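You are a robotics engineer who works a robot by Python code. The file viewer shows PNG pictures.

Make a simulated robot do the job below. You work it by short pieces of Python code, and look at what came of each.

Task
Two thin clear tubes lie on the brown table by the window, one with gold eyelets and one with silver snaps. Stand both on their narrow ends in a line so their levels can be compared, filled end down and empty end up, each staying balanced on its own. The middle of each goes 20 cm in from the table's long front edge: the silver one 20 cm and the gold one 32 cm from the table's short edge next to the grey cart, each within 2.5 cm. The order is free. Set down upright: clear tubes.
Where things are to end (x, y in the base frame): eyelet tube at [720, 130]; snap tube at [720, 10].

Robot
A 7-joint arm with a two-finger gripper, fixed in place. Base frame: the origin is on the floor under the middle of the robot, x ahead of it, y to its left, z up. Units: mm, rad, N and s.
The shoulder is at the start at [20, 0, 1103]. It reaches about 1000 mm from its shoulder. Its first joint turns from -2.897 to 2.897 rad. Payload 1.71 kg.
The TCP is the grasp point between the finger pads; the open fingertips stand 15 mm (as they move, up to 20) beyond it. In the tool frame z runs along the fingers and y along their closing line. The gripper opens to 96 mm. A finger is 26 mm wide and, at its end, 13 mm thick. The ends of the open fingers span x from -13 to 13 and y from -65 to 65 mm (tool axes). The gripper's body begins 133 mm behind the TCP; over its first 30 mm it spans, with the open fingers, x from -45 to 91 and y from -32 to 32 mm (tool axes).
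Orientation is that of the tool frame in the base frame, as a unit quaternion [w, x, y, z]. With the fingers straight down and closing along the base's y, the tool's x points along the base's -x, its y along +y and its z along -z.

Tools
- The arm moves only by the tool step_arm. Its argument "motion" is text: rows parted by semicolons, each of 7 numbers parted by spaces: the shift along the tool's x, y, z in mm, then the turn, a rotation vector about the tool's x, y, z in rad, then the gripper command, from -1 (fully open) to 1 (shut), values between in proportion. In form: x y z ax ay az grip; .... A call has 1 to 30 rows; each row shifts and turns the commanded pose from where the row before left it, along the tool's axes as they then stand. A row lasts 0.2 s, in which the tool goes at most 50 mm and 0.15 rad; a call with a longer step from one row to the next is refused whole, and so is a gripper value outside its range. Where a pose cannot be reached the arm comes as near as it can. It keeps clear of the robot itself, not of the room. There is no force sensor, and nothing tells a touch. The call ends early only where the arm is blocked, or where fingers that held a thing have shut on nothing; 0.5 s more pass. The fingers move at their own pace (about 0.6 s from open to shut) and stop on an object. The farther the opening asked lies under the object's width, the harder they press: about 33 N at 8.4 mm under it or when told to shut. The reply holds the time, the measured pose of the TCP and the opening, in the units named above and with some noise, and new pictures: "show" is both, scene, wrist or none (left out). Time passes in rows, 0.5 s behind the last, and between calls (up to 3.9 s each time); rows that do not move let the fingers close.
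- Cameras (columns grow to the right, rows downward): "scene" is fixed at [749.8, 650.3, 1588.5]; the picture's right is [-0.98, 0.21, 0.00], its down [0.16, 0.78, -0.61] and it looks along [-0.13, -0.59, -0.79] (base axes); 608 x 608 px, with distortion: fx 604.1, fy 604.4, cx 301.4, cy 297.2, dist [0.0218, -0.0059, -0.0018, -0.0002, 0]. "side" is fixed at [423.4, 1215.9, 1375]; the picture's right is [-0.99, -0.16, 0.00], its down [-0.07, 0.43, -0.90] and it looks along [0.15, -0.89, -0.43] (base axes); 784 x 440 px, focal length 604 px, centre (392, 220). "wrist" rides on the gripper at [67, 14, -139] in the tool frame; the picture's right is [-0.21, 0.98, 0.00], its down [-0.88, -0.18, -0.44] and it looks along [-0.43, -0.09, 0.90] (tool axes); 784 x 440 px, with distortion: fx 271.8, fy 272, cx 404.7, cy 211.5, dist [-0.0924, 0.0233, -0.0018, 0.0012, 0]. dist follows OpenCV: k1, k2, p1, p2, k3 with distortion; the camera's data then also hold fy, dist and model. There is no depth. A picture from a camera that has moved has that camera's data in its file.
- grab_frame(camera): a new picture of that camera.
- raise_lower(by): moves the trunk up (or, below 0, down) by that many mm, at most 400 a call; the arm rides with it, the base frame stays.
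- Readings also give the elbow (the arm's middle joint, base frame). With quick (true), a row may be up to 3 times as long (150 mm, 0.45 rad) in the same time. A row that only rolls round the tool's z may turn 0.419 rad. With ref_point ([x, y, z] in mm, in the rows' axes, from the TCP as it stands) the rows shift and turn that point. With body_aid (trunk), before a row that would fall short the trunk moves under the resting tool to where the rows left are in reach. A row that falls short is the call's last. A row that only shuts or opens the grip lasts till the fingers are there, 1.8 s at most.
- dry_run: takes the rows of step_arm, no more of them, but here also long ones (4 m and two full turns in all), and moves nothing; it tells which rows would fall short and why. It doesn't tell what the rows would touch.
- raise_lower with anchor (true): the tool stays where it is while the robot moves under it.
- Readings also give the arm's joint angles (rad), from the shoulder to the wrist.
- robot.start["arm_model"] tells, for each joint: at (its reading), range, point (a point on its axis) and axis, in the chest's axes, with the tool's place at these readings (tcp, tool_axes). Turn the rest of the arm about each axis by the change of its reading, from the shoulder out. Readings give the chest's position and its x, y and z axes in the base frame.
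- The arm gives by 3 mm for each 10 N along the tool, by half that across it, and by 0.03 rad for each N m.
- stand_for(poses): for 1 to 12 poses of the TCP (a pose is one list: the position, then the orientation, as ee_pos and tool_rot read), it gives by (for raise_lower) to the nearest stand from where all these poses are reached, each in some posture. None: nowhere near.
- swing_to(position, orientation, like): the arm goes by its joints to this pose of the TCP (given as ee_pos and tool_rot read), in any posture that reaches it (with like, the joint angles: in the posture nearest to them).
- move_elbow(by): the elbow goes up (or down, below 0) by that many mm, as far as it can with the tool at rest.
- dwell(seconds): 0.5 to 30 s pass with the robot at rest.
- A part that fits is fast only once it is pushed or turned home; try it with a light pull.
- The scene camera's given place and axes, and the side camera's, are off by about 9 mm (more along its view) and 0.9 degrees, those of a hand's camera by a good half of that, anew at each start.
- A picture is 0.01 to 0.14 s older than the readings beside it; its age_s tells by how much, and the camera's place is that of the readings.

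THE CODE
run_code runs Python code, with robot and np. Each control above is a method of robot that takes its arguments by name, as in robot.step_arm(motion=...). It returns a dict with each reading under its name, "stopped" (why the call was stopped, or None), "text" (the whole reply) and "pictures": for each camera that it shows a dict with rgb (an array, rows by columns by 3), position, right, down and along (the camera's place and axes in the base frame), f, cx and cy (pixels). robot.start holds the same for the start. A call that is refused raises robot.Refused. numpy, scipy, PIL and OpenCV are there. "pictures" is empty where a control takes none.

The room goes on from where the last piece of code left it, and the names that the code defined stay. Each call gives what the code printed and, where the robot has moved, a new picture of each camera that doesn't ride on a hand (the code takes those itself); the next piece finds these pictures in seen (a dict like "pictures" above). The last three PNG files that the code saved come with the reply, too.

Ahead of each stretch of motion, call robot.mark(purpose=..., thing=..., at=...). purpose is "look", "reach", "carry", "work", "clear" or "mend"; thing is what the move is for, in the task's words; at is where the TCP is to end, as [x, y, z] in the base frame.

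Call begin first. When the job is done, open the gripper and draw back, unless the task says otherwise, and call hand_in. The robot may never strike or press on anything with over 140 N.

Request:
begin()

```text
The code runs in /workdir/runs/start0.
clock: 0.0
ee_pos: [420.4, 217.6, 969.8]
tool_rot: [0.0, 0.0, 1.0, 0.001]
finger_gap: 95.9
joint angles: [-0.695, 0.391, -0.218, 2.035, 0.119, 0.714, 0.403]
elbow: [169.8, 113.9, 1461.5]
trunk travel left (down, up): [-182.0, 204.0]
chest position: [18.1, 1.0, 1101.1]
chest axes: [[0.9999, -0.0002, -0.0166], [0.0002, 1.0, 0.0], [0.0166, 0.0, 0.9999]]
at 0 s; pictures: scene, side
```

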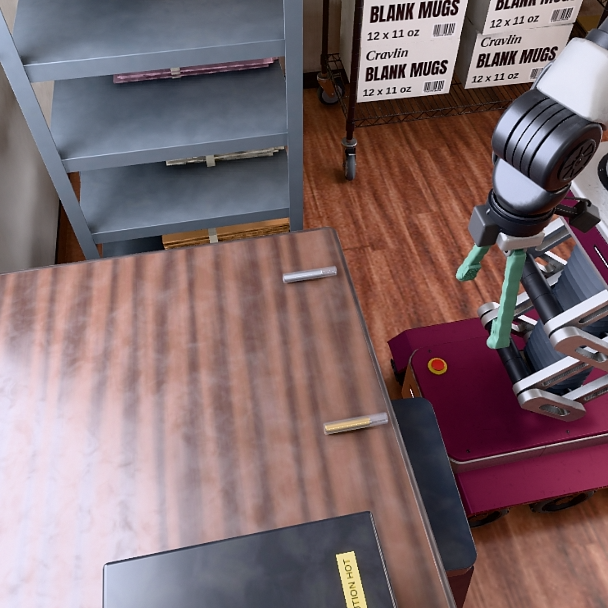

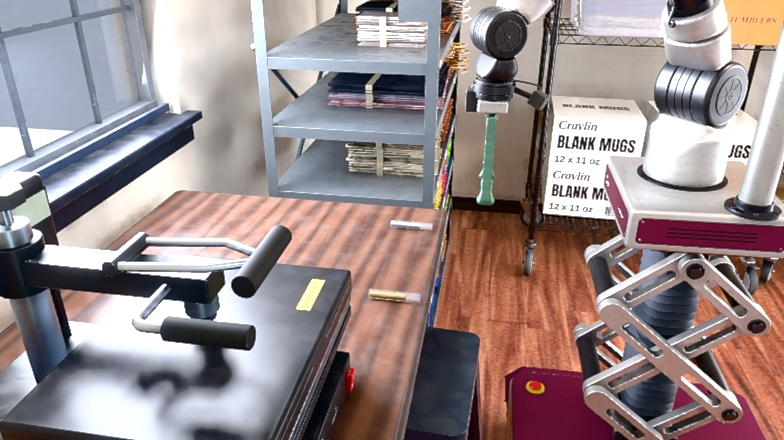

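```python
from PIL import Image
import cv2, json
s=robot.start
print({k:(v if k!='pictures' else list(v)) for k,v in s.items()})
P={}
for c in ['scene','side','wrist']:
    r=robot.grab_frame(camera=c)
    P[c]=r['pictures'][c]
    print(c,{k:v for k,v in P[c].items() if k!='rgb'})
def crop(im,box,sc,name):
    I=Image.fromarray(im).crop(box); I=I.resize((I.width*sc,I.height*sc),Image.BICUBIC); I.save(name); return I
crop(P['scene']['rgb'],(260,210,420,460),5,'a.png')
crop(P['side']['rgb'],(340,190,470,330),7,'b.png')
Image.fromarray(P['wrist']['rgb']).save('c.png')
```

```text
{'stopped': None, 'text': 'clock: 0.0\nee_pos: [420.4, 217.6, 969.8]\ntool_rot: [0.0, 0.0, 1.0, 0.001]\nfinger_gap: 95.9\njoint angles: [-0.695, 0.391, -0.218, 2.035, 0.119, 0.714, 0.403]\nelbow: [169.8, 113.9, 1461.5]\ntrunk travel left (down, up): [-182.0, 204.0]\nchest position: [18.1, 1.0, 1101.1]\nchest axes: [[0.9999, -0.0002, -0.0166], [0.0002, 1.0, 0.0], [0.0166, 0.0, 0.9999]]', 'clock': 0.0, 'ee_pos': [420.4, 217.6, 969.8], 'tool_rot': [0.0, 0.0, 1.0, 0.001], 'finger_gap': 95.9, 'joint angles': [-0.695, 0.391, -0.218, 2.035, 0.119, 0.714, 0.403], 'elbow': [169.8, 113.9, 1461.5], 'trunk travel left (down, up)': [-182.0, 204.0], 'chest position': [18.1, 1.0, 1101.1], 'chest axes': [[0.9999, -0.0002, -0.0166], [0.0002, 1.0, 0.0], [0.0166, 0.0, 0.9999]], 'pictures': ['scene', 'wrist', 'side'], 'arm_model': {'at': [-0.69551, 0.39113, -0.21869, 2.03453, 0.11938, 0.71367, 0.40317], 'range': [[-2.86234, 2.86234], [-1.46608, 2.05949], [-2.56563, 2.56563], [0.03491, 2.56563], [-2.86234, 2.86234], [-2.00713, 2.00713], [-3.00197, 3.00197]], 'point': [[4.5, 0.0, -168.9], [1.7, 0.0, 0.5], [35.2, 29.4, 112.7], [145.6, 114.1, 360.7], [237.1, 157.6, 307.1], [380.6, 217.0, 138.2], [382.8, 217.2, 68.2]], 'axis':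 [[0.0166, 0.0, -0.9999], [-0.6406, 0.7678, -0.0106], [0.2773, 0.2442, 0.9292], [-0.47, 0.878, -0.0905], [0.6254, 0.2589, -0.7361], [-0.3925, 0.9197, -0.0099], [0.0313, 0.0026, -0.9995]], 'slides': [False, False, False, False, False, False, False], 'tcp': [388.7, 217.7, -118.7], 'tool_axes': [[-0.9995, -0.0003, -0.0313], [-0.0004, 1.0, 0.0026], [0.0313, 0.0026, -0.9995]]}}
scene {'position': array([ 749.8,  650.3, 1588.5]), 'right': array([-0.9782,  0.2075,  0.    ]), 'down': array([ 0.1649,  0.7771, -0.6074]), 'along': array([-0.126 , -0.5942, -0.7944]), 'f': 604.1, 'cx': 301.4, 'cy': 297.2, 'fy': 604.4, 'dist': array([ 0.0218, -0.0059, -0.0018, -0.0002,  0.    ]), 'model': 'radial', 'age_s': 0.024}
side {'position': array([ 423.4, 1215.9, 1375. ]), 'right': array([-0.9865, -0.1638,  0.    ]), 'down': array([-0.0706,  0.4253, -0.9023]), 'along': array([ 0.1478, -0.8901, -0.4312]), 'f': 604.4, 'cx': 392.0, 'cy': 220.0, 'age_s': 0.052}
wrist {'position': array([ 353.3,  230.7, 1110.6]), 'right': array([0.2057, 0.9786, 0.002 ]), 'down': array([ 0.8773, -0.1852,  0.4429]), 'along': array([ 0.4338, -0.0893, -0.8966]), 'f': 271.8, 'cx': 404.7, 'cy': 211.5, 'fy': 272.0, 'dist': array([-0.0924,  0.0233, -0.0018,  0.0012,  0.    ]), 'model': 'radial', 'age_s': 0.04}
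at 0 s; pictures: a.png, b.png, c.png
```

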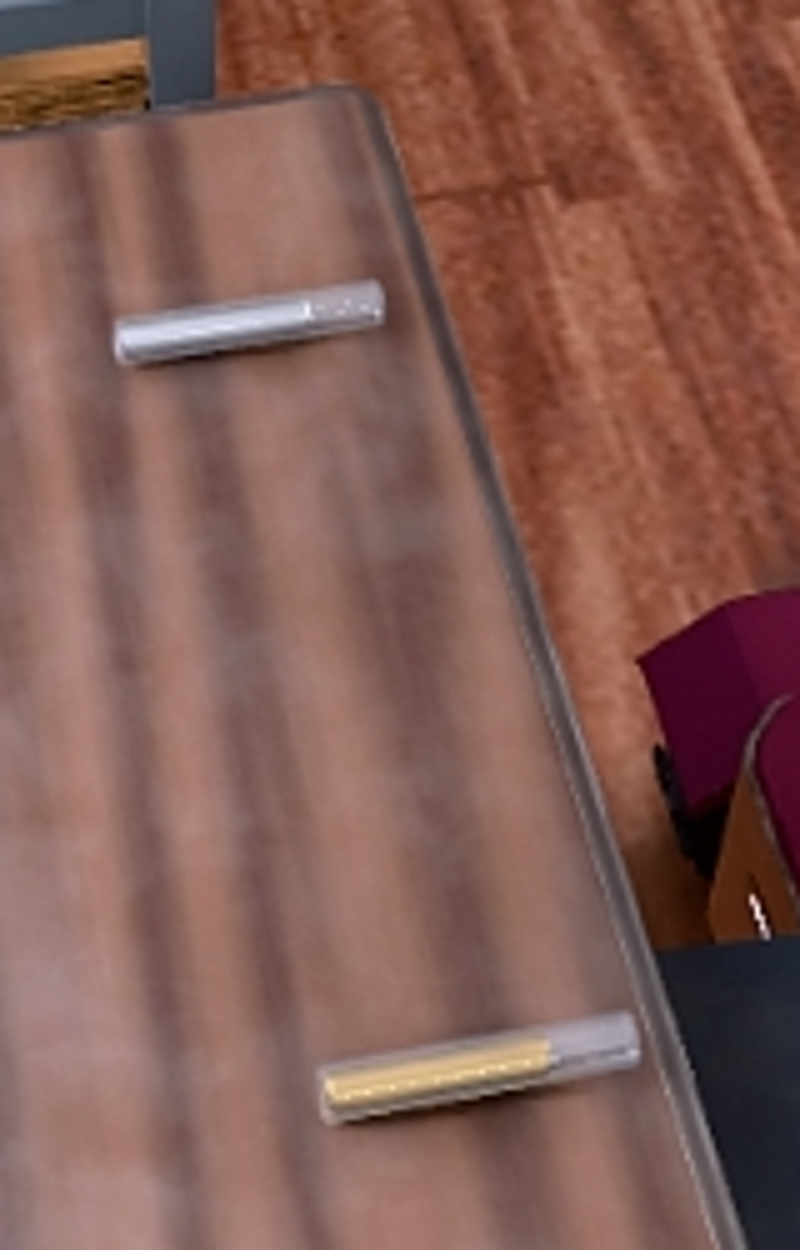

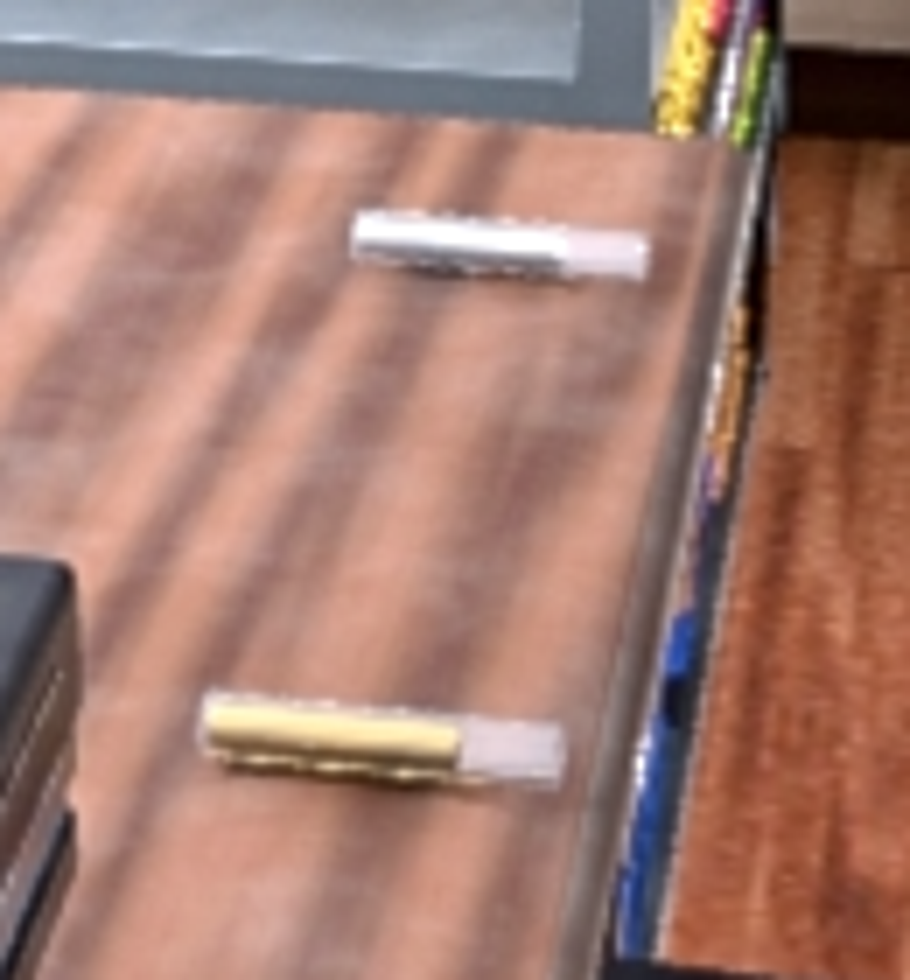

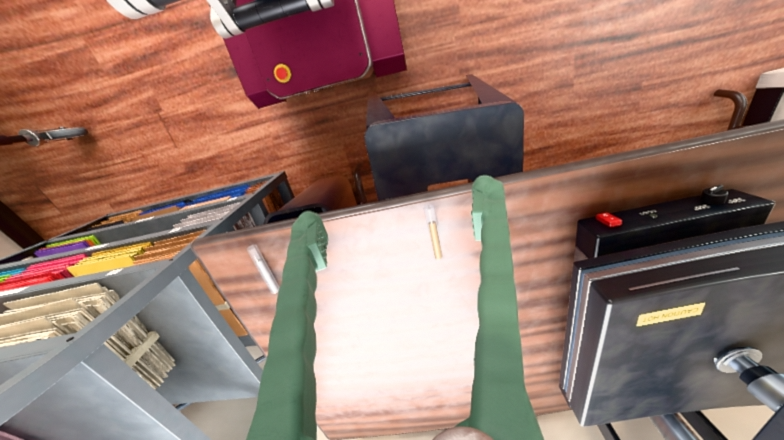

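```python
from scipy.spatial.transform import Rotation as Rot
from scipy.optimize import least_squares
def K(c): return np.array([[c['f'],0,c['cx']],[0,c.get('fy',c['f']),c['cy']],[0,0,1.]])
def D(c): return np.array(c.get('dist',np.zeros(5)),float)
def RM(c): return np.array([c['right'],c['down'],c['along']],float)
def ray(c,uv):
    p=cv2.undistortPointsIter(np.array([[uv]],float),K(c),D(c),None,None,(cv2.TERM_CRITERIA_COUNT|cv2.TERM_CRITERIA_EPS,100,1e-9))[0,0]
    d=RM(c).T@np.array([p[0],p[1],1]); return np.array(c['position'],float),d/np.linalg.norm(d)
def proj(c,X):
    X=np.atleast_2d(np.array(X,float)); Y=(X-c['position'])@RM(c).T
    return cv2.projectPoints(Y,np.zeros(3),np.zeros(3),K(c),D(c))[0][:,0]
def onz(c,uv,z):
    o,d=ray(c,uv); return o+d*(z-o[2])/d[2]
def tri(obs):
    A=np.zeros((3,3));b=np.zeros(3)
    for c,uv in obs:
        o,d=ray(c,uv);M=np.eye(3)-np.outer(d,d);A+=M;b+=M@o
    X=np.linalg.solve(A,b); return X,[np.round(proj(c,X)[0]-uv,1) for c,uv in obs]
np.set_printoptions(precision=3,suppress=True)
crop(P['wrist']['rgb'],(400,185,480,275),10,'a.png')
crop(P['wrist']['rgb'],(180,215,300,305),10,'b.png')
def sc(x,y): return (260+(x+.5)/5-.5,210+(y+.5)/5-.5)
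def sd(x,y): return (340+(x+.5)/7-.5,190+(y+.5)/7-.5)
for n,a,b in [('s fill',sc(118,343),sd(353,234)),('s empty',sc(383,302),sd(647,257)),('g fill',sc(324,1096),sd(202,720)),('g empty',sc(638,1039),sd(564,756))]:
    print(n,tri([(P['scene'],a),(P['side'],b)]))
```

```text
s fill (array([637.268, -14.376, 768.081]), [array([ 2.3, -1.9]), array([-2.1,  1. ])])
s empty (array([540.831, -14.895, 766.621]), [array([ 2.5, -2.2]), array([-2.3,  1.3])])
g fill (array([630.398, 275.243, 762.371]), [array([ 3.3, -2.8]), array([-3.2,  1.3])])
g empty (array([533.216, 275.904, 761.027]), [array([ 3.6, -3. ]), array([-3.5,  1.6])])
at 0 s; pictures: a.png, b.png
```

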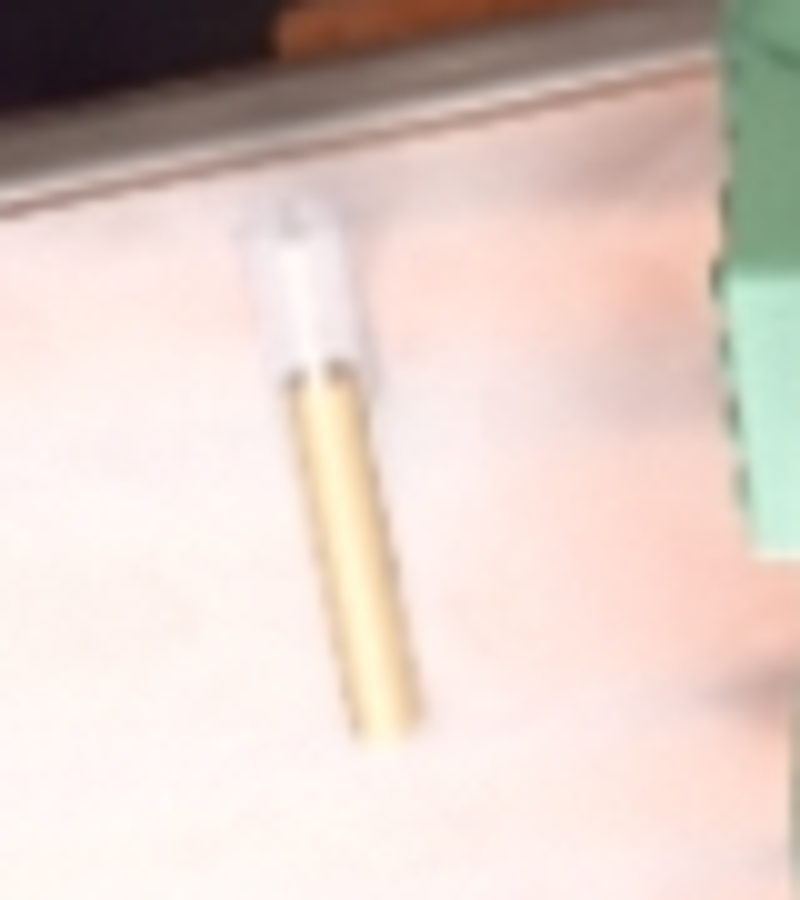

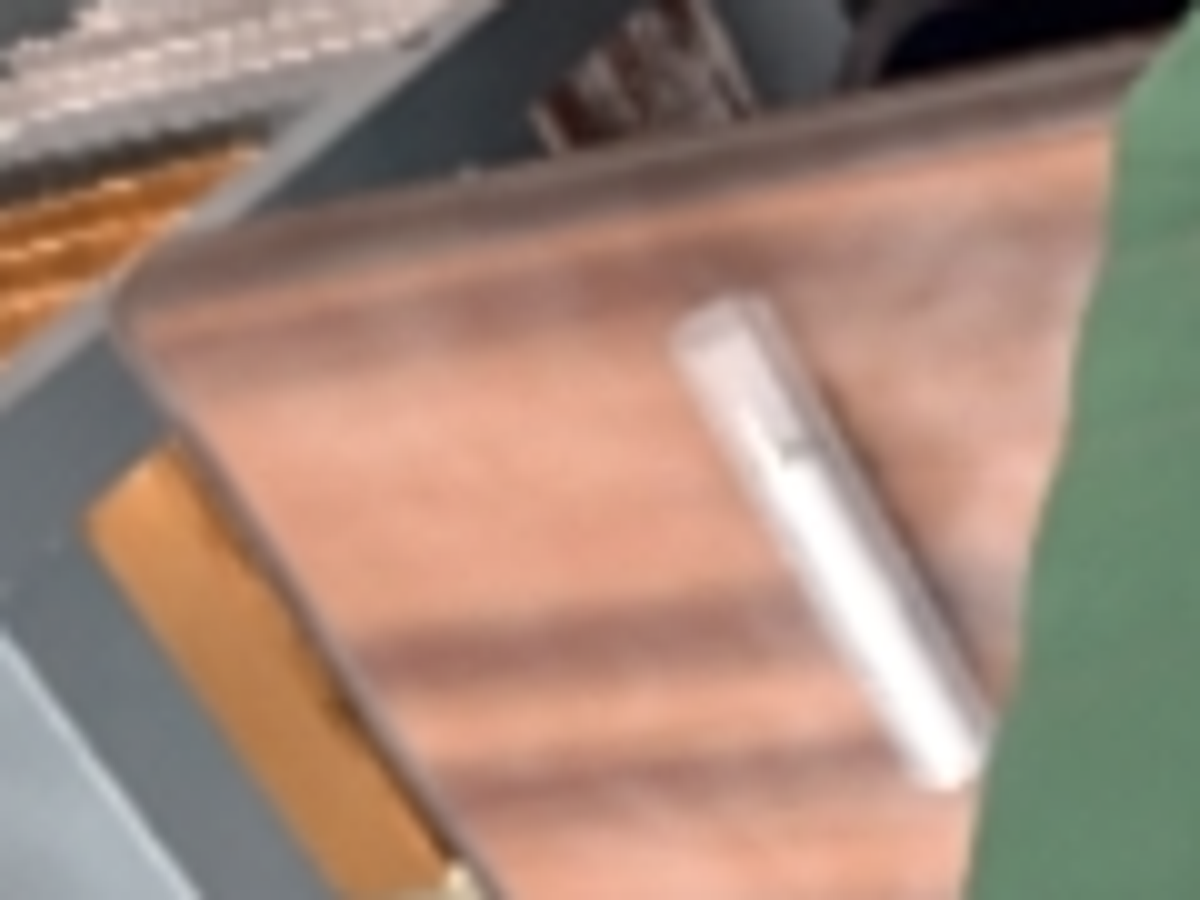

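```python
def w1(x,y): return (400+(x+.5)/10-.5,185+(y+.5)/10-.5)
def w2(x,y): return (180+(x+.5)/10-.5,215+(y+.5)/10-.5)
L=[('s fill',sc(118,343),sd(353,234),w2(958,765)),('s empty',sc(383,302),sd(647,257),w2(718,322)),('s level',sc(308,314),sd(563,250),w2(797,455)),
('g fill',sc(324,1096),sd(202,720),w1(388,738)),('g empty',sc(638,1039),sd(564,756),w1(290,220)),('g level',sc(549,1054),sd(460,746),w1(318,375)),('corner',sc(368,84),sd(752,142),w2(112,315))]
for n,a,b,c in L:
    print(n,tri([(P['scene'],a),(P['side'],b),(P['wrist'],c)]))
    print('   ',tri([(P['scene'],a),(P['wrist'],c)])[0],tri([(P['side'],b),(P['wrist'],c)])[0])
for z in [740,750,760]:
    print(z)
    for c,pts in [('scene',[(0,274),(200,246),(333,227),(392,410),(455,607)]),('side',[(178,190),(447,210),(408,420)]),('wrist',[w2(112,315),w1(0,200),w1(700,50),(783,125),w2(500,890)])]:
        print(c,[onz(P[c],p,z).round()[:2] for p in pts])
```

```text
s fill (array([636.349, -49.806, 747.857]), [array([-0.7, -9.7]), array([0.8, 2.3]), array([ 8.2, -1.6])])
    [636.9   -54.105 738.954] [641.716 -71.083 742.841]
s empty (array([537.676, -45.278, 751.174]), [array([-0.3, -9.4]), array([0.3, 1.6]), array([ 9.4, -2.2])])
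    [537.998 -49.966 742.807] [541.078 -67.934 744.582]
s level (array([565.624, -45.761, 750.476]), [array([-0.2, -9.3]), array([0.4, 1.9]), array([ 8.7, -1.8])])
    [566.188 -50.698 741.286] [569.117 -66.671 745.163]
g fill (array([632.083, 244.215, 734.997]), [array([ -3. , -12.9]), array([-0.5,  4.7]), array([ 7.7, -2. ])])
    [636.006 243.569 717.931] [633.231 230.677 736.394]
g empty (array([532.01 , 244.823, 734.525]), [array([ -3.5, -13.2]), array([-1. ,  4.6]), array([ 8.9, -3.2])])
    [534.876 243.603 713.707] [532.62  230.853 736.43 ]
g level (array([560.358, 244.247, 734.223]), [array([ -3.3, -13. ]), array([-0.8,  4.7]), array([ 8.5, -2.6])])
    [563.545 243.201 714.532] [561.033 230.535 736.033]
corner (array([ 514.671, -150.017,  750.705]), [array([ 1.2, -7.7]), array([-1.1,  0.4]), array([ 8.9, -3.1])])
    [ 516.167 -151.771  748.209] [ 516.456 -174.285  743.494]
740
scene [array([1138., -149.]), array([ 777., -143.]), array([ 520., -139.]), array([524., 260.]), array([527., 539.])]
side [array([1246., -186.]), array([ 514., -175.]), array([509., 560.])]
wrist [array([ 522., -181.]), array([520., 189.]), array([517., 294.]), array([511., 747.]), array([ 658., -180.])]
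750
scene [array([1134., -139.]), array([ 777., -134.]), array([ 522., -130.]), array([526., 264.]), array([530., 540.])]
side [array([1233., -164.]), array([ 512., -153.]), array([508., 570.])]
wrist [array([ 517., -170.]), array([515., 190.]), array([513., 293.]), array([507., 733.]), array([ 649., -169.])]
760
scene [array([1129., -130.]), array([ 777., -124.]), array([ 525., -121.]), array([529., 269.]), array([533., 542.])]
side [array([1220., -142.]), array([ 511., -132.]), array([506., 581.])]
wrist [array([ 513., -159.]), array([511., 191.]), array([508., 291.]), array([503., 719.]), array([ 641., -158.])]
at 0 s; pictures: none, as the robot has not moved
```

```python
def avg(cam,n=6):
    fr=[robot.grab_frame(camera=cam)['pictures'][cam] for i in range(n)]
    c=dict(fr[-1]); c['rgb']=np.mean([f['rgb'].astype(float) for f in fr],0).round().astype(np.uint8)
    for k in ['position','right','down','along']: c[k]=np.mean([f[k] for f in fr],0)
    return c
P={c:avg(c) for c in ['scene','side','wrist']}
P0=P
from PIL import ImageDraw
def gcrop(c,box,sc,name,pts=None,step=10,gam=1):
    im=c['rgb']
    if gam!=1: im=(255*(im/255.)**gam).astype(np.uint8)
    I=Image.fromarray(im).crop(box); I=I.resize((I.width*sc,I.height*sc),Image.BICUBIC); d=ImageDraw.Draw(I)
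    for x in range(-(-box[0]//step)*step,box[2],step):
        X=(x-box[0]+.5)*sc; d.line([X,0,X,6],fill='cyan'); d.text((X+2,6),str(x),fill='cyan')
    for y in range(-(-box[1]//step)*step,box[3],step):
        Y=(y-box[1]+.5)*sc; d.line([0,Y,6,Y],fill='cyan'); d.text((8,Y-4),str(y),fill='cyan')
    if pts is not None:
        for u,v in pts:
            X=(u-box[0]+.5)*sc;Y=(v-box[1]+.5)*sc; d.ellipse([X-2,Y-2,X+2,Y+2],fill='red')
    I.save(name); return I
def QR(q): return Rot.from_quat([q[1],q[2],q[3],q[0]])
def RQ(R): q=R.as_quat(); return [q[3],q[0],q[1],q[2]]
p0=np.array(s['ee_pos']);R0=QR(s['tool_rot'])
tips=[p0+R0.apply([x,y*sg,15]) for sg in(1,-1) for x in(-13,13) for y in (48,61)]
gcrop(P['scene'],(440,180,600,360),6,'a.png',proj(P['scene'],tips))
gcrop(P['side'],(440,70,560,220),7,'b.png',proj(P['side'],tips))
gcrop(P['wrist'],(270,160,530,300),5,'c.png',proj(P['wrist'],tips))
print(robot.grab_frame(camera='wrist')['text'])
```

```text
taken
at 0 s; pictures: a.png, b.png, c.png
```

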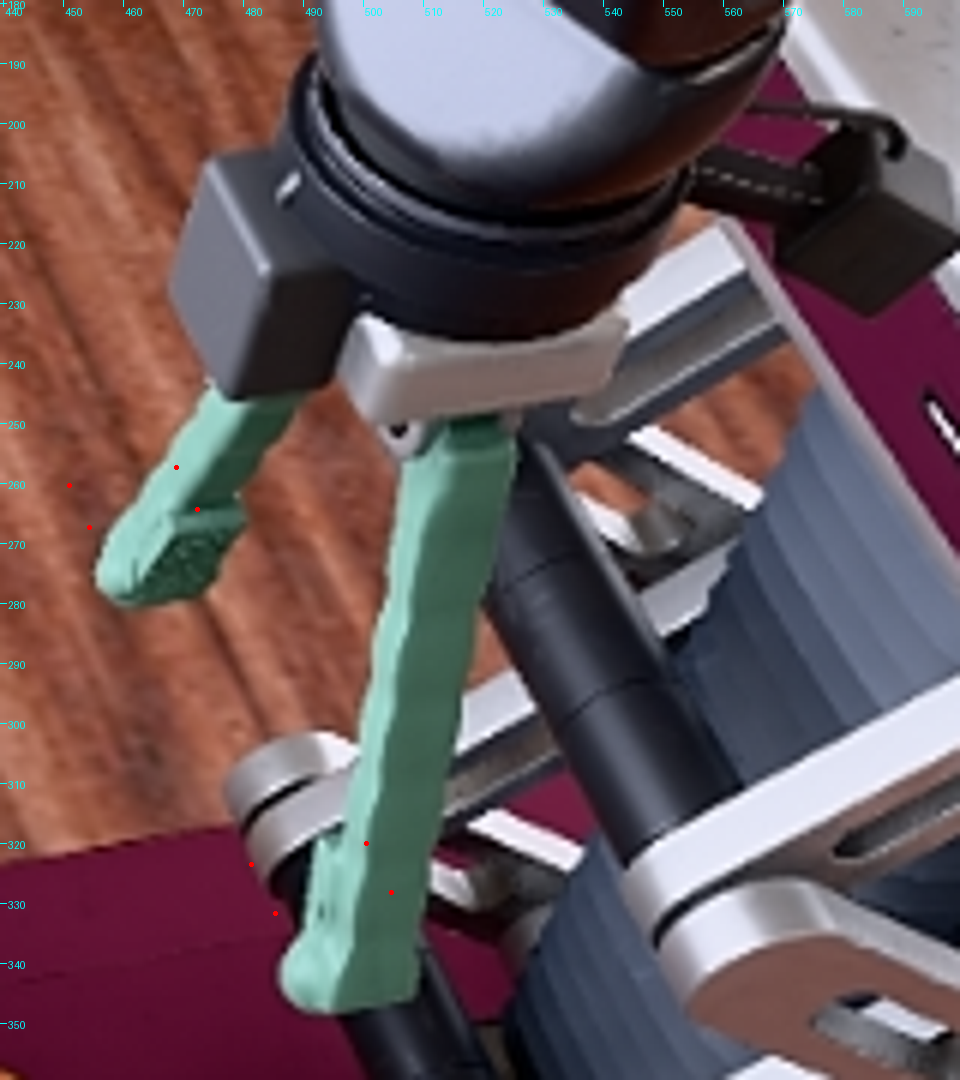

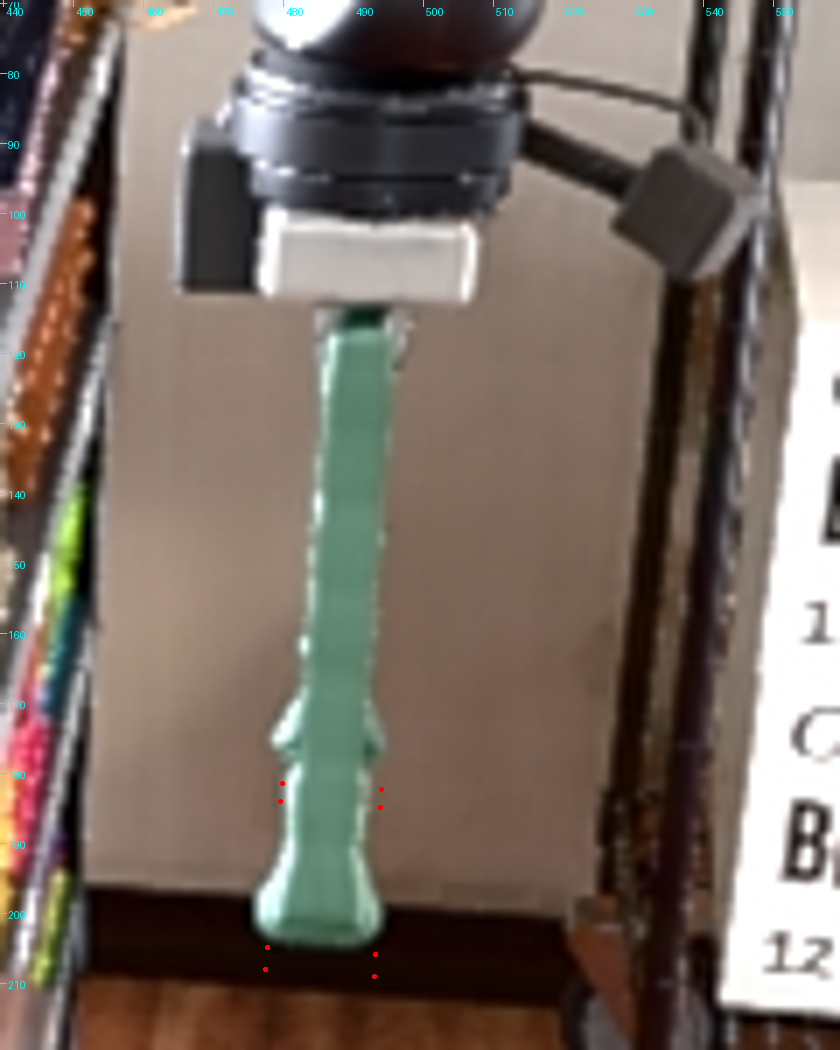

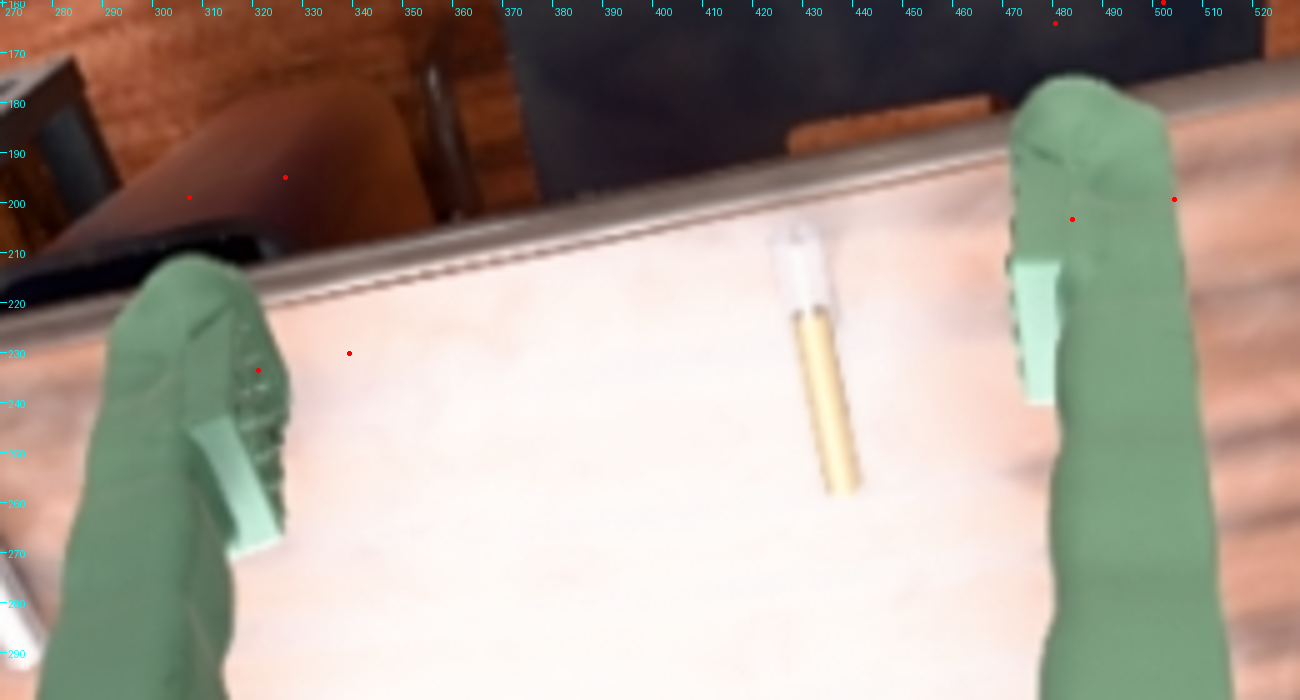

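```python
gcrop(P['scene'],(310,340,500,608),5,'a.png')
gcrop(P['side'],(270,250,570,440),5,'b.png')
gcrop(P['wrist'],(560,200,784,350),6,'c.png')
```

```text
at 0 s; pictures: a.png, b.png, c.png
```

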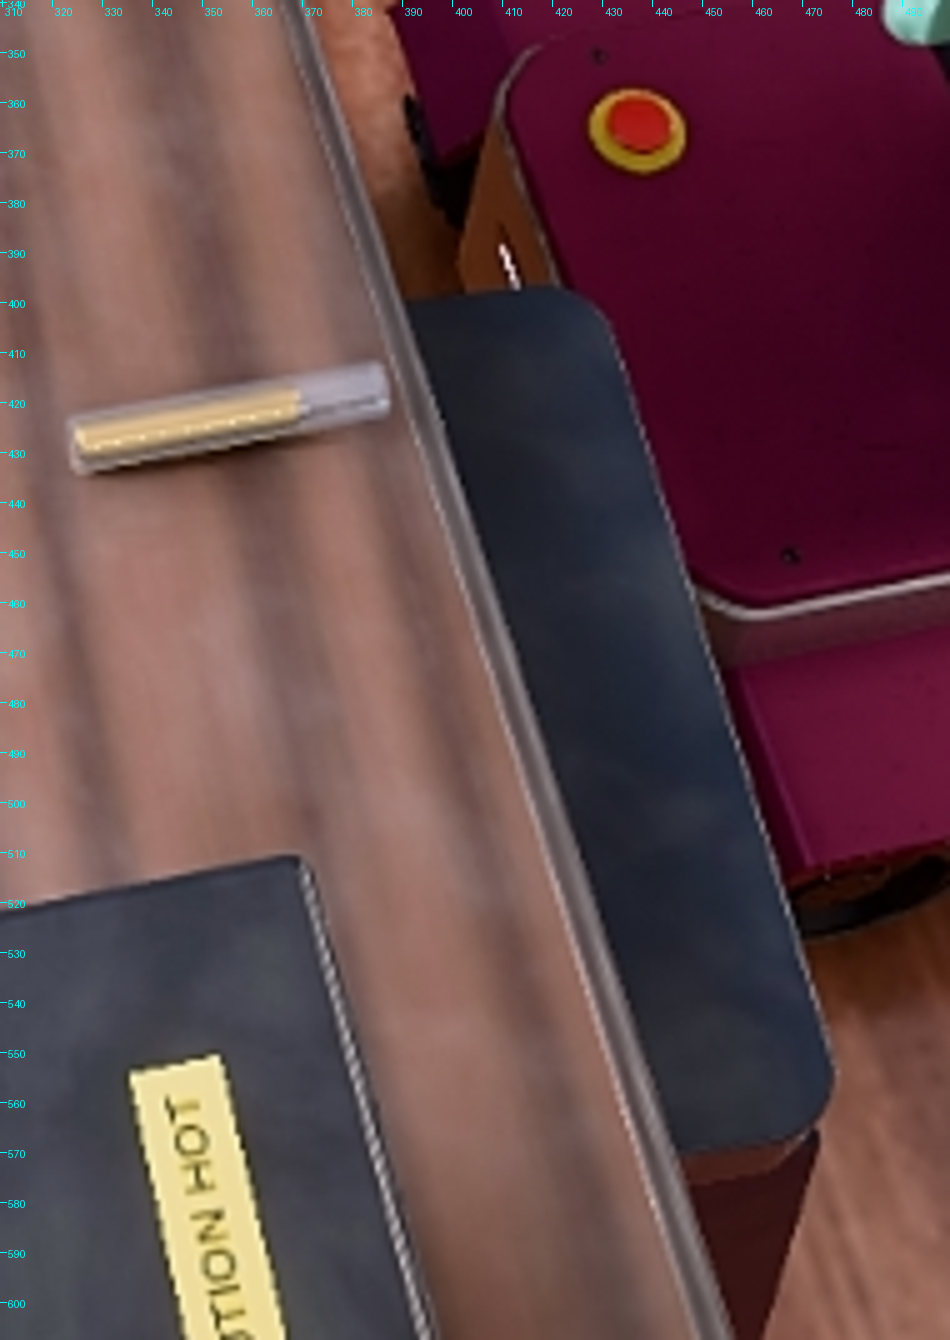

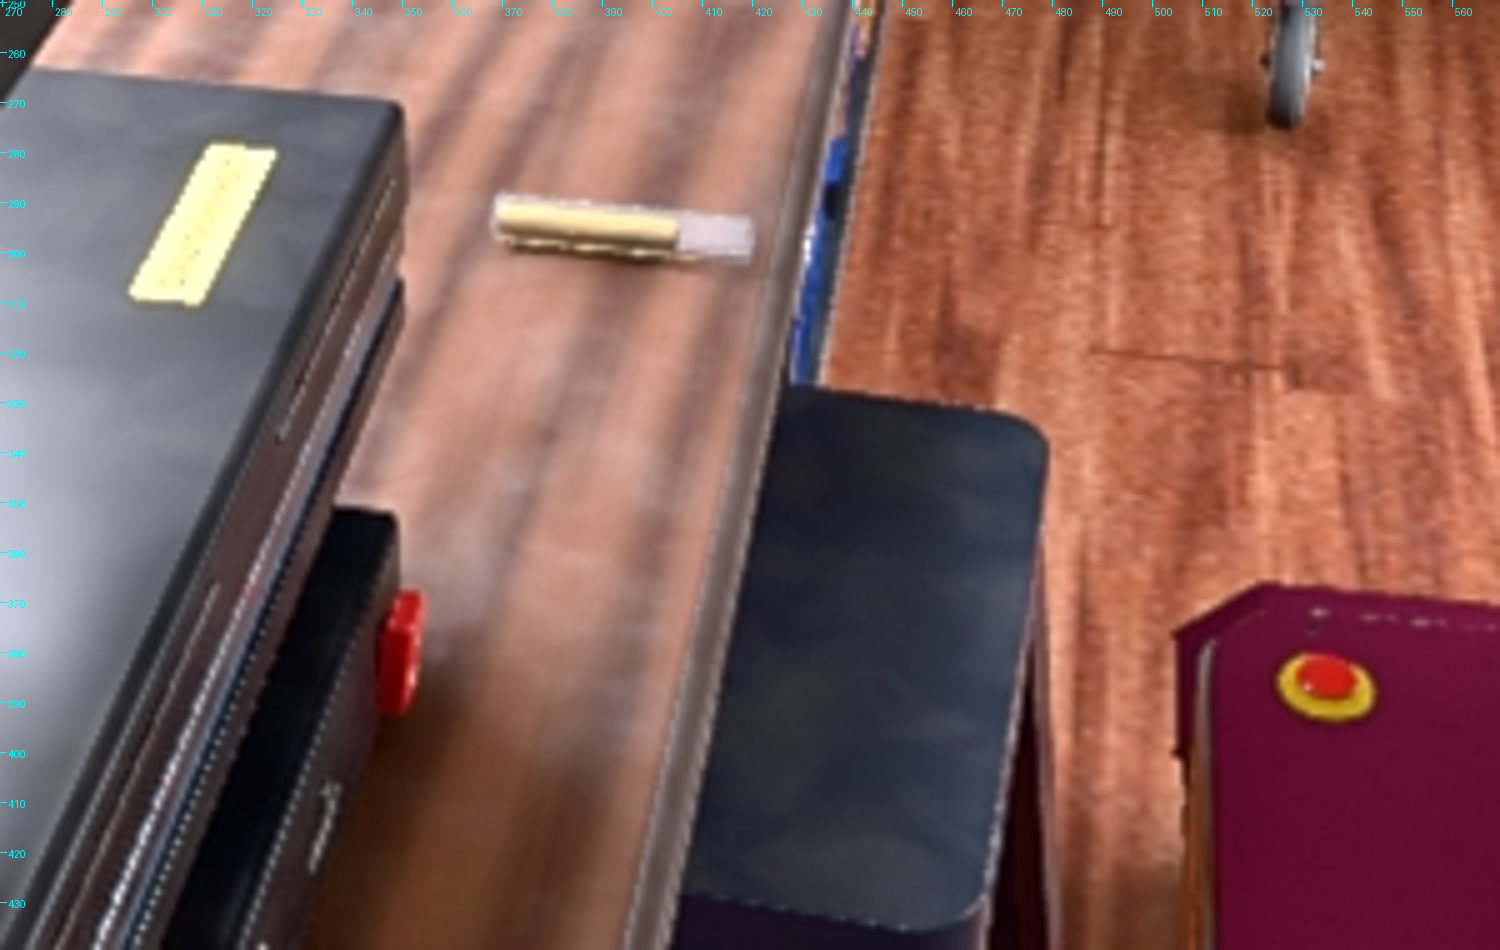

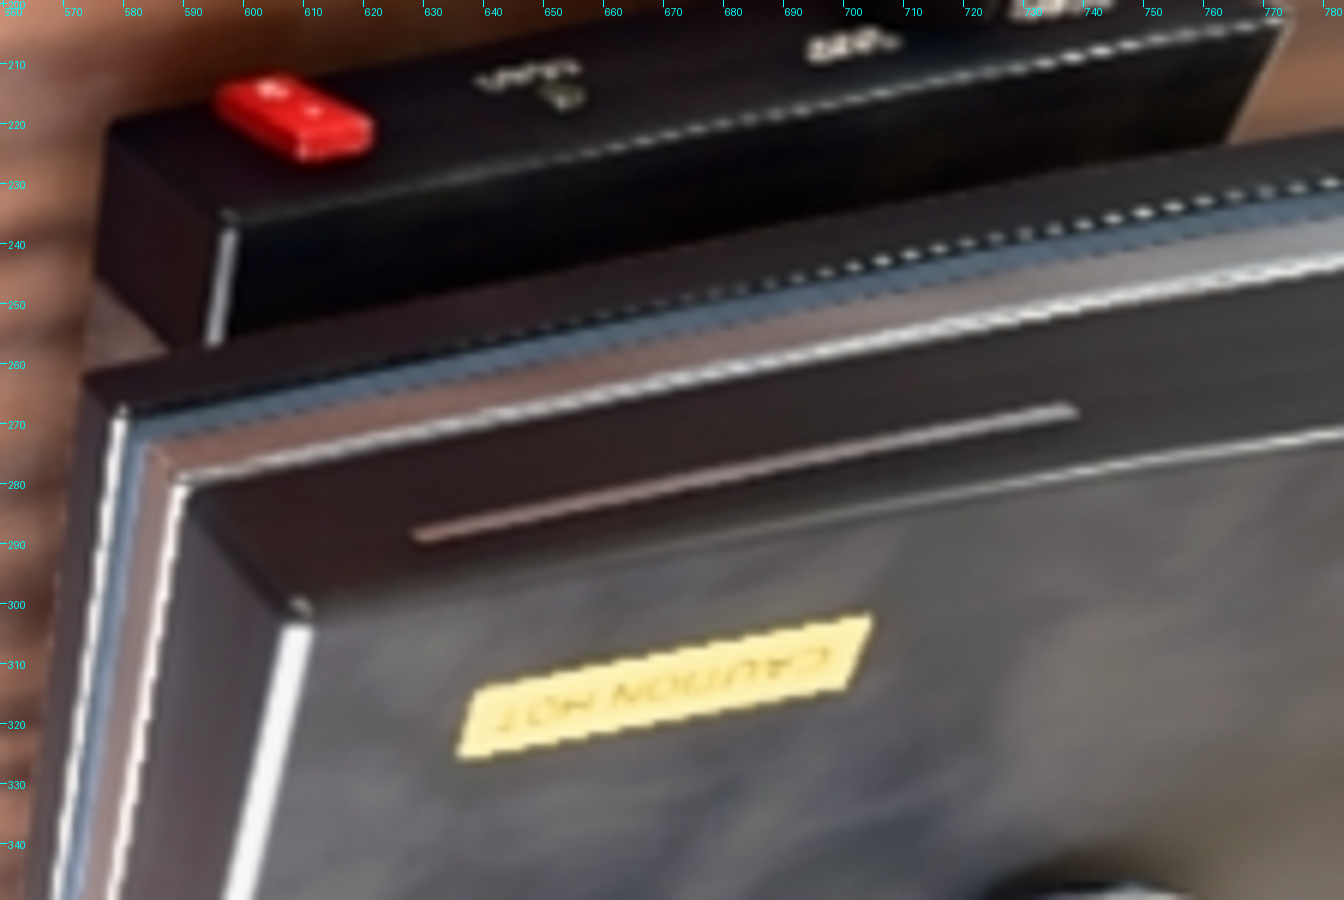

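```python
gcrop(P['wrist'],(230,40,540,180),5,'a.png')
gcrop(P['scene'],(270,215,355,295),12,'b.png')
gcrop(P['scene'],(315,395,400,450),12,'c.png')
```

```text
at 0 s; pictures: a.png, b.png, c.png
```

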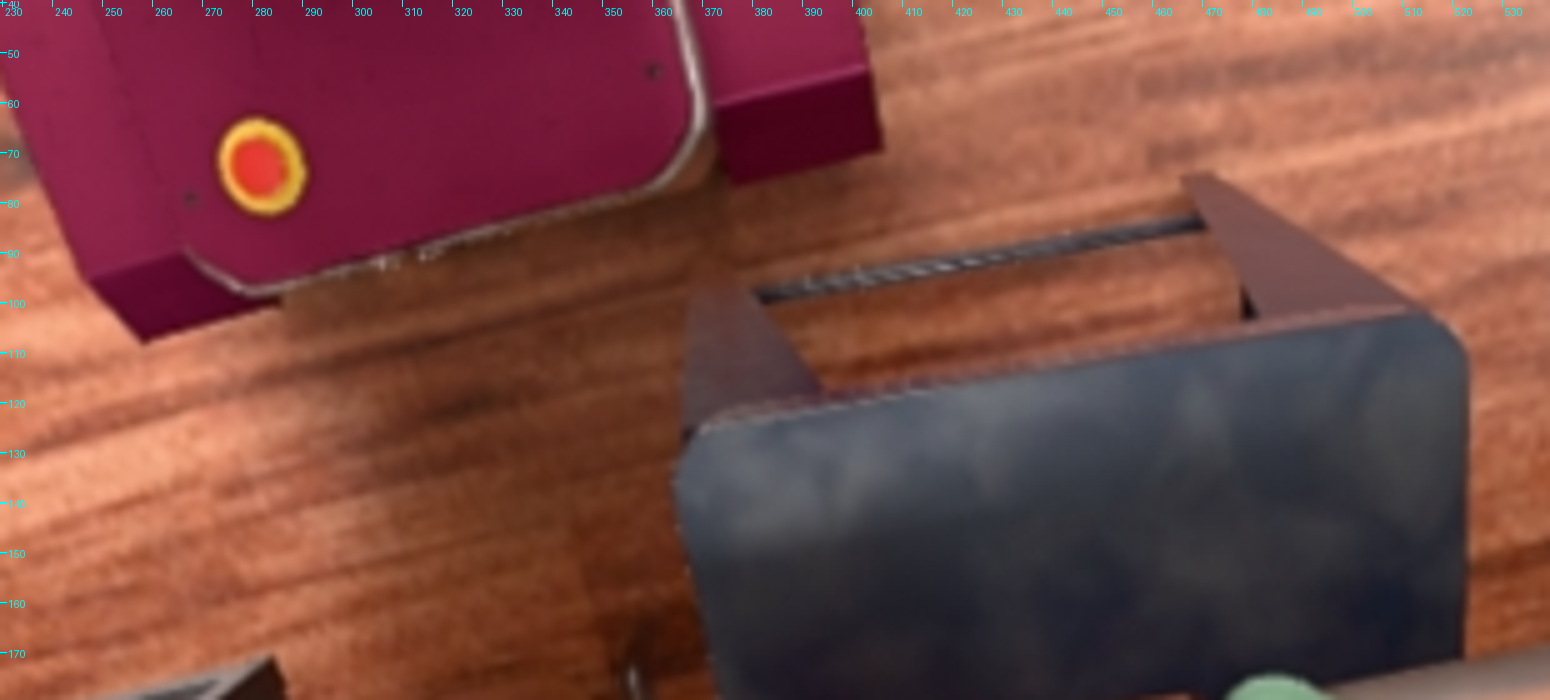

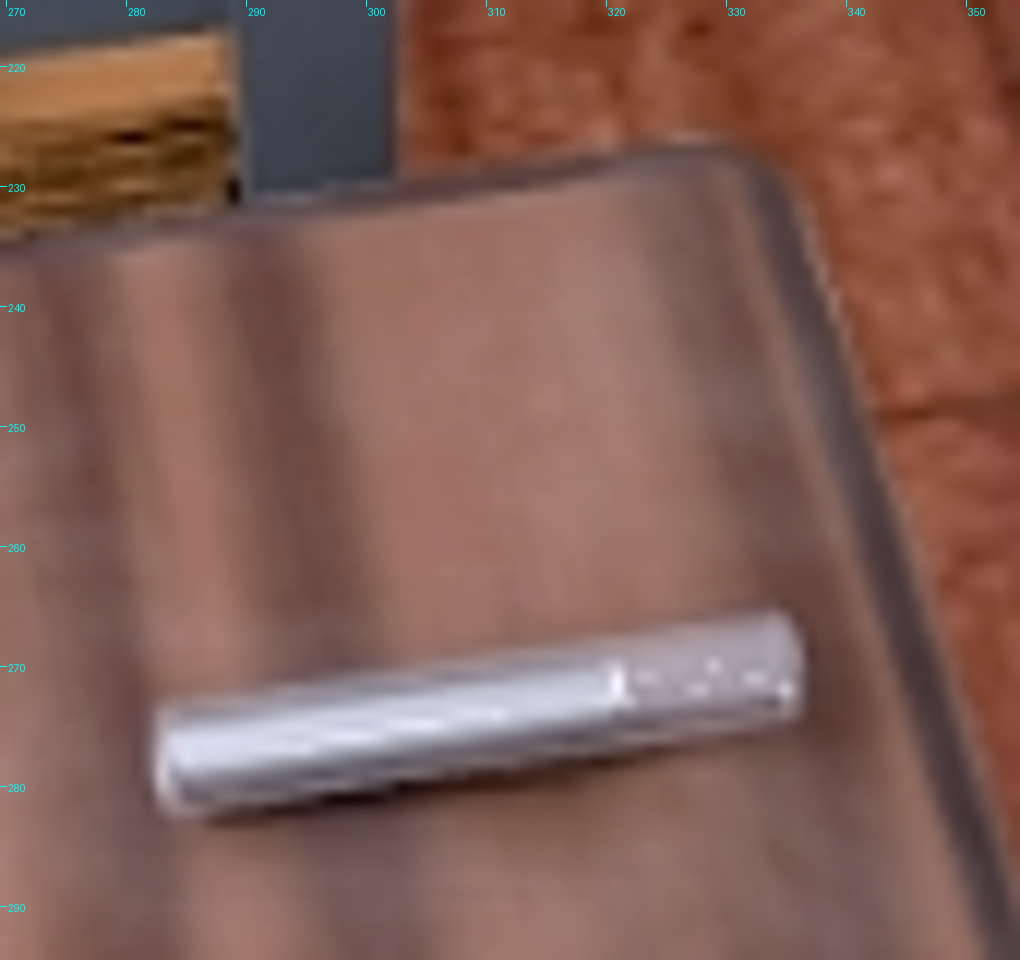

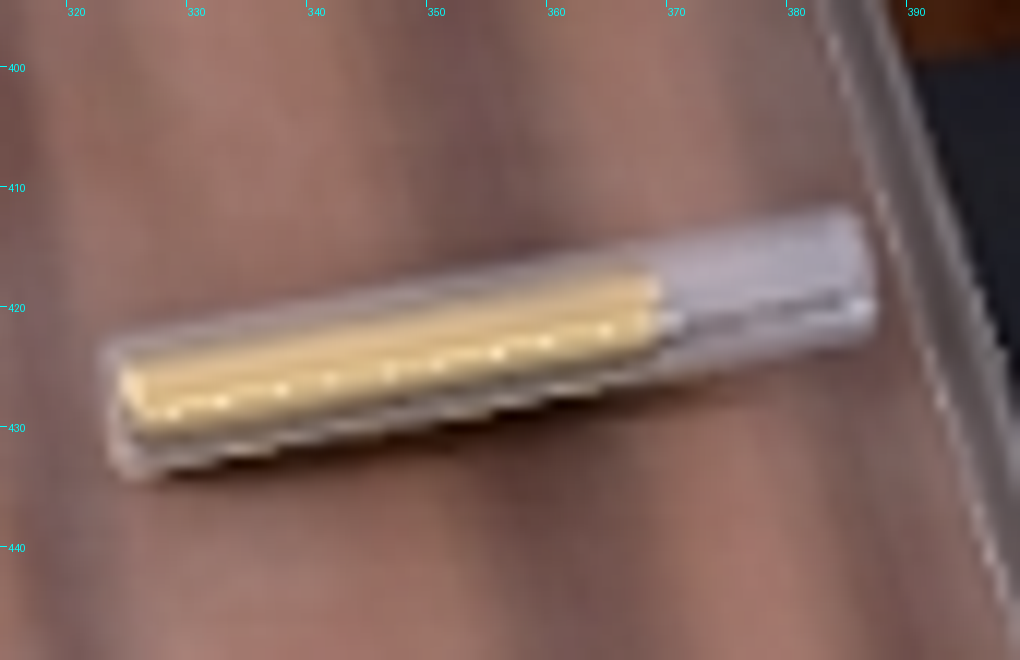

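```python
def px(box,sc_,x,y): return (box[0]+x/sc_-.5,box[1]+y/sc_-.5)
def corr(c,v):
    c2=dict(c); M=RM(c)
    U,_,Vt=np.linalg.svd(M); M=U@Vt
    M2=Rot.from_rotvec(v[:3]).as_matrix()@M
    c2['right'],c2['down'],c2['along']=M2; c2['position']=np.array(c['position'])+M.T@v[3:6]; return c2
F={'sc0':('scene',P0['scene']),'sd0':('side',P0['side']),'w0':('wrist',P0['wrist'])}
OBS=[] # frame, name, uv, sigma
def add(n,sig=0.7,**kw):
    for f,uv in kw.items(): OBS.append((f,n,np.array(uv,float),sig))
A_=lambda x,y:px((310,340),5,x,y); B_=lambda x,y:px((270,250),5,x,y); C_=lambda x,y:px((560,200),6,x,y); E_=lambda x,y:px((230,40),5,x,y)
add('sf',sc0=px((270,215),12,168,763),sd0=sd(353,236),w0=w2(958,765))
add('se',sc0=px((270,215),12,788,666),sd0=sd(647,257),w0=w2(722,322))
add('sl',sc0=px((270,215),12,617,693),sd0=sd(563,250),w0=w2(800,455))
add('gf',sc0=px((315,395),12,120,411),sd0=B_(495,217),w0=w1(388,738))
add('ge',sc0=px((315,395),12,862,273),sd0=B_(751,240),w0=w1(290,228))
add('gl',sc0=px((315,395),12,655,311),sd0=B_(679,235),w0=w1(318,378))
add('estop',sc0=A_(638,130),sd0=B_(1326,686),w0=E_(262,167))
add('scr1',sc0=A_(599,56),sd0=B_(1313,628),w0=E_(191,198))
add('scr2',sc0=A_(791,555),w0=E_(653,71))
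add('lab1',sc0=A_(219,1054),sd0=B_(277,150),w0=C_(474,688))
add('lab2',sc0=A_(129,1072),sd0=B_(210,144),w0=C_(456,759))
add('lab3',sd0=B_(201,305),w0=C_(874,613))
add('lab4',sd0=B_(127,298),w0=C_(846,688))
add('press',1.5,sc0=A_(299,859),sd0=B_(398,104),w0=C_(301,608))
add('stool1',2,sc0=A_(590,298),sd0=B_(1035,423),w0=E_(690,440))
add('stool2',2,sc0=A_(822,1118),sd0=B_(970,918),w0=E_(1450,328))
add('corner',1.5,sc0=px((270,215),12,765,160),sd0=sd(748,146),w0=w2(122,315))
# finger end centres
add('tipP',2,sc0=px((440,180),6,352,975),sd0=px((440,70),7,319,920),w0=px((270,160),5,1092,150))
add('tipM',2,sc0=px((440,180),6,155,565),sd0=px((440,70),7,329,745),w0=px((270,160),5,195,330))
PRI={'tipP':(p0+R0.apply([0,56,10]),[1,2,3]),'tipM':(p0+R0.apply([0,-56,10]),[1,2,3]),'corner':([523,-187,730],[5,5,100])}
EQ=[('sf','se'),('gf','ge'),('sf','gf'),('sl','sf'),('gl','gf')]
def ba(verbose=True):
    global CV,PT
    names=sorted({o[1] for o in OBS}); cams=['scene','side','wrist']
    X0=[tri([(F[f][1],uv) for f,n,uv,_ in OBS if n==nm])[0] if sum(o[1]==nm for o in OBS)>1 else np.array(PRI[nm][0],float) for nm in names]
    def un(x): return {c:x[6*i:6*i+6]*[.01,.01,.01,1,1,1] for i,c in enumerate(cams)},{n:x[18+3*i:21+3*i] for i,n in enumerate(names)}
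    byf={f:[o for o in OBS if o[0]==f] for f in F}
    def res(x):
        cv,pt=un(x); r=[]
        for f,os_ in byf.items():
            if not os_: continue
            c=corr(F[f][1],cv[F[f][0]])
            r+=list(((proj(c,[pt[o[1]] for o in os_])-[o[2] for o in os_])/np.array([o[3] for o in os_])[:,None]).ravel())
        for c in cams:
            k=.6 if c=='wrist' else 1
            r+=list(cv[c]/(k*np.array([.012,.012,.012,7,7,11])))
        for n,(m,sg) in PRI.items():
            if n in pt: r+=list((pt[n]-m)/sg)
        for a,b in EQ: r.append((pt[a][2]-pt[b][2])/.5)
        return np.array(r)
    so=least_squares(res,np.r_[np.zeros(18),np.ravel(X0)],loss='soft_l1',f_scale=2)
    CV,PT=un(so.x); sd_=np.sqrt(np.diag(np.linalg.inv(so.jac.T@so.jac))); _,SP=un(sd_)
    if verbose:
        print('cost',so.cost)
        for c in cams: print(c,np.degrees(CV[c][:3]),CV[c][3:])
        for n in names: print(n,PT[n].round(1),SP[n].round(1),{f:tuple((proj(corr(F[f][1],CV[F[f][0]]),PT[n])[0]-uv).round(1).tolist()) for f,m,uv,_ in OBS if m==n})
ba()
```

```text
cost 14.753944374453623
scene [-0.631  0.779  0.695] [ 5.535 -9.86   4.105]
side [ 0.364 -0.022  0.242] [-1.805  0.977 -1.79 ]
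wrist [-0.315 -0.304 -0.375] [ 5.101 -2.751 -4.033]
corner [ 520.7 -185.9  724.1] [2.8 4.2 5. ] {'sc0': (-0.2, -0.0), 'sd0': (-1.6, -0.6), 'w0': (-0.2, -0.9)}
estop [250.8 -94.2 263.6] [4.1 5.5 8.5] {'sc0': (-0.0, 0.0), 'sd0': (0.2, -0.0), 'w0': (0.0, 0.2)}
ge [532.7 239.5 731.7] [2.  2.2 3.5] {'sc0': (-0.2, -0.3), 'sd0': (-0.3, -0.1), 'w0': (0.2, -0.5)}
gf [631.9 239.9 731.7] [2.5 2.4 3.5] {'sc0': (-0.5, -0.3), 'sd0': (0.4, -0.2), 'w0': (0.5, -0.2)}
gl [560.3 239.5 731.6] [2.1 2.2 3.5] {'sc0': (-0.1, -0.3), 'sd0': (-0.0, -0.4), 'w0': (0.4, -0.2)}
lab1 [651.9 464.1 894.5] [2.4 2.9 3. ] {'sc0': (0.2, -0.1), 'sd0': (0.0, 0.4), 'w0': (-0.0, 0.4)}
lab2 [672.5 464.2 895. ] [2.5 2.9 3.1] {'sc0': (-0.0, 0.1), 'sd0': (0.2, 0.2), 'w0': (-0.0, 0.2)}
lab3 [651.8 545.6 894.4] [2.6 3.4 3.1] {'sd0': (-0.1, -0.1), 'w0': (0.0, -0.2)}
lab4 [673.1 546.  894.7] [2.8 3.5 3.2] {'sd0': (-0.2, -0.2), 'w0': (0.0, -0.2)}
press [623.  425.7 891.1] [2.5 2.8 3.2] {'sc0': (0.3, 0.3), 'sd0': (0.4, 0.4), 'w0': (-0.3, 0.8)}
scr1 [ 255.8 -141.5  262.9] [4.1 5.9 8.7] {'sc0': (-0.0, -0.0), 'sd0': (0.2, -0.0), 'w0': (0.0, 0.1)}
scr2 [254.7 137.8 259.7] [ 4.6  4.3 11.4] {'sc0': (0.1, 0.0), 'w0': (-0.1, 0.1)}
se [542.6 -69.7 731.9] [2.4 3.5 3.6] {'sc0': (0.4, 0.3), 'sd0': (-0.5, 0.1), 'w0': (-0.4, 0.1)}
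sf [642.2 -69.9 731.9] [2.8 3.6 3.6] {'sc0': (-0.5, -0.0), 'sd0': (0.3, -0.1), 'w0': (0.1, -0.4)}
sl [570.7 -68.9 732. ] [2.5 3.6 3.6] {'sc0': (-0.0, 0.5), 'sd0': (-0.3, 0.4), 'w0': (-0.6, -0.0)}
stool1 [415.5 157.4 599.1] [3.2 4.2 7.1] {'sc0': (0.1, 0.1), 'sd0': (1.2, 0.3), 'w0': (-0.0, 1.2)}
stool2 [431.6 439.6 595. ] [3.4 3.6 5.9] {'sc0': (1.2, -1.7), 'sd0': (-1.9, 1.1), 'w0': (0.4, -0.1)}
tipM [420.6 159.6 959.5] [0.9 1.8 2.4] {'sc0': (1.9, 0.1), 'sd0': (1.3, 0.1), 'w0': (1.0, 0.4)}
tipP [420.5 274.5 959.4] [0.9 1.7 2.3] {'sc0': (1.9, 0.7), 'sd0': (1.1, 0.1), 'w0': (-1.0, 1.1)}
at 0 s; pictures: none, as the robot has not moved
```

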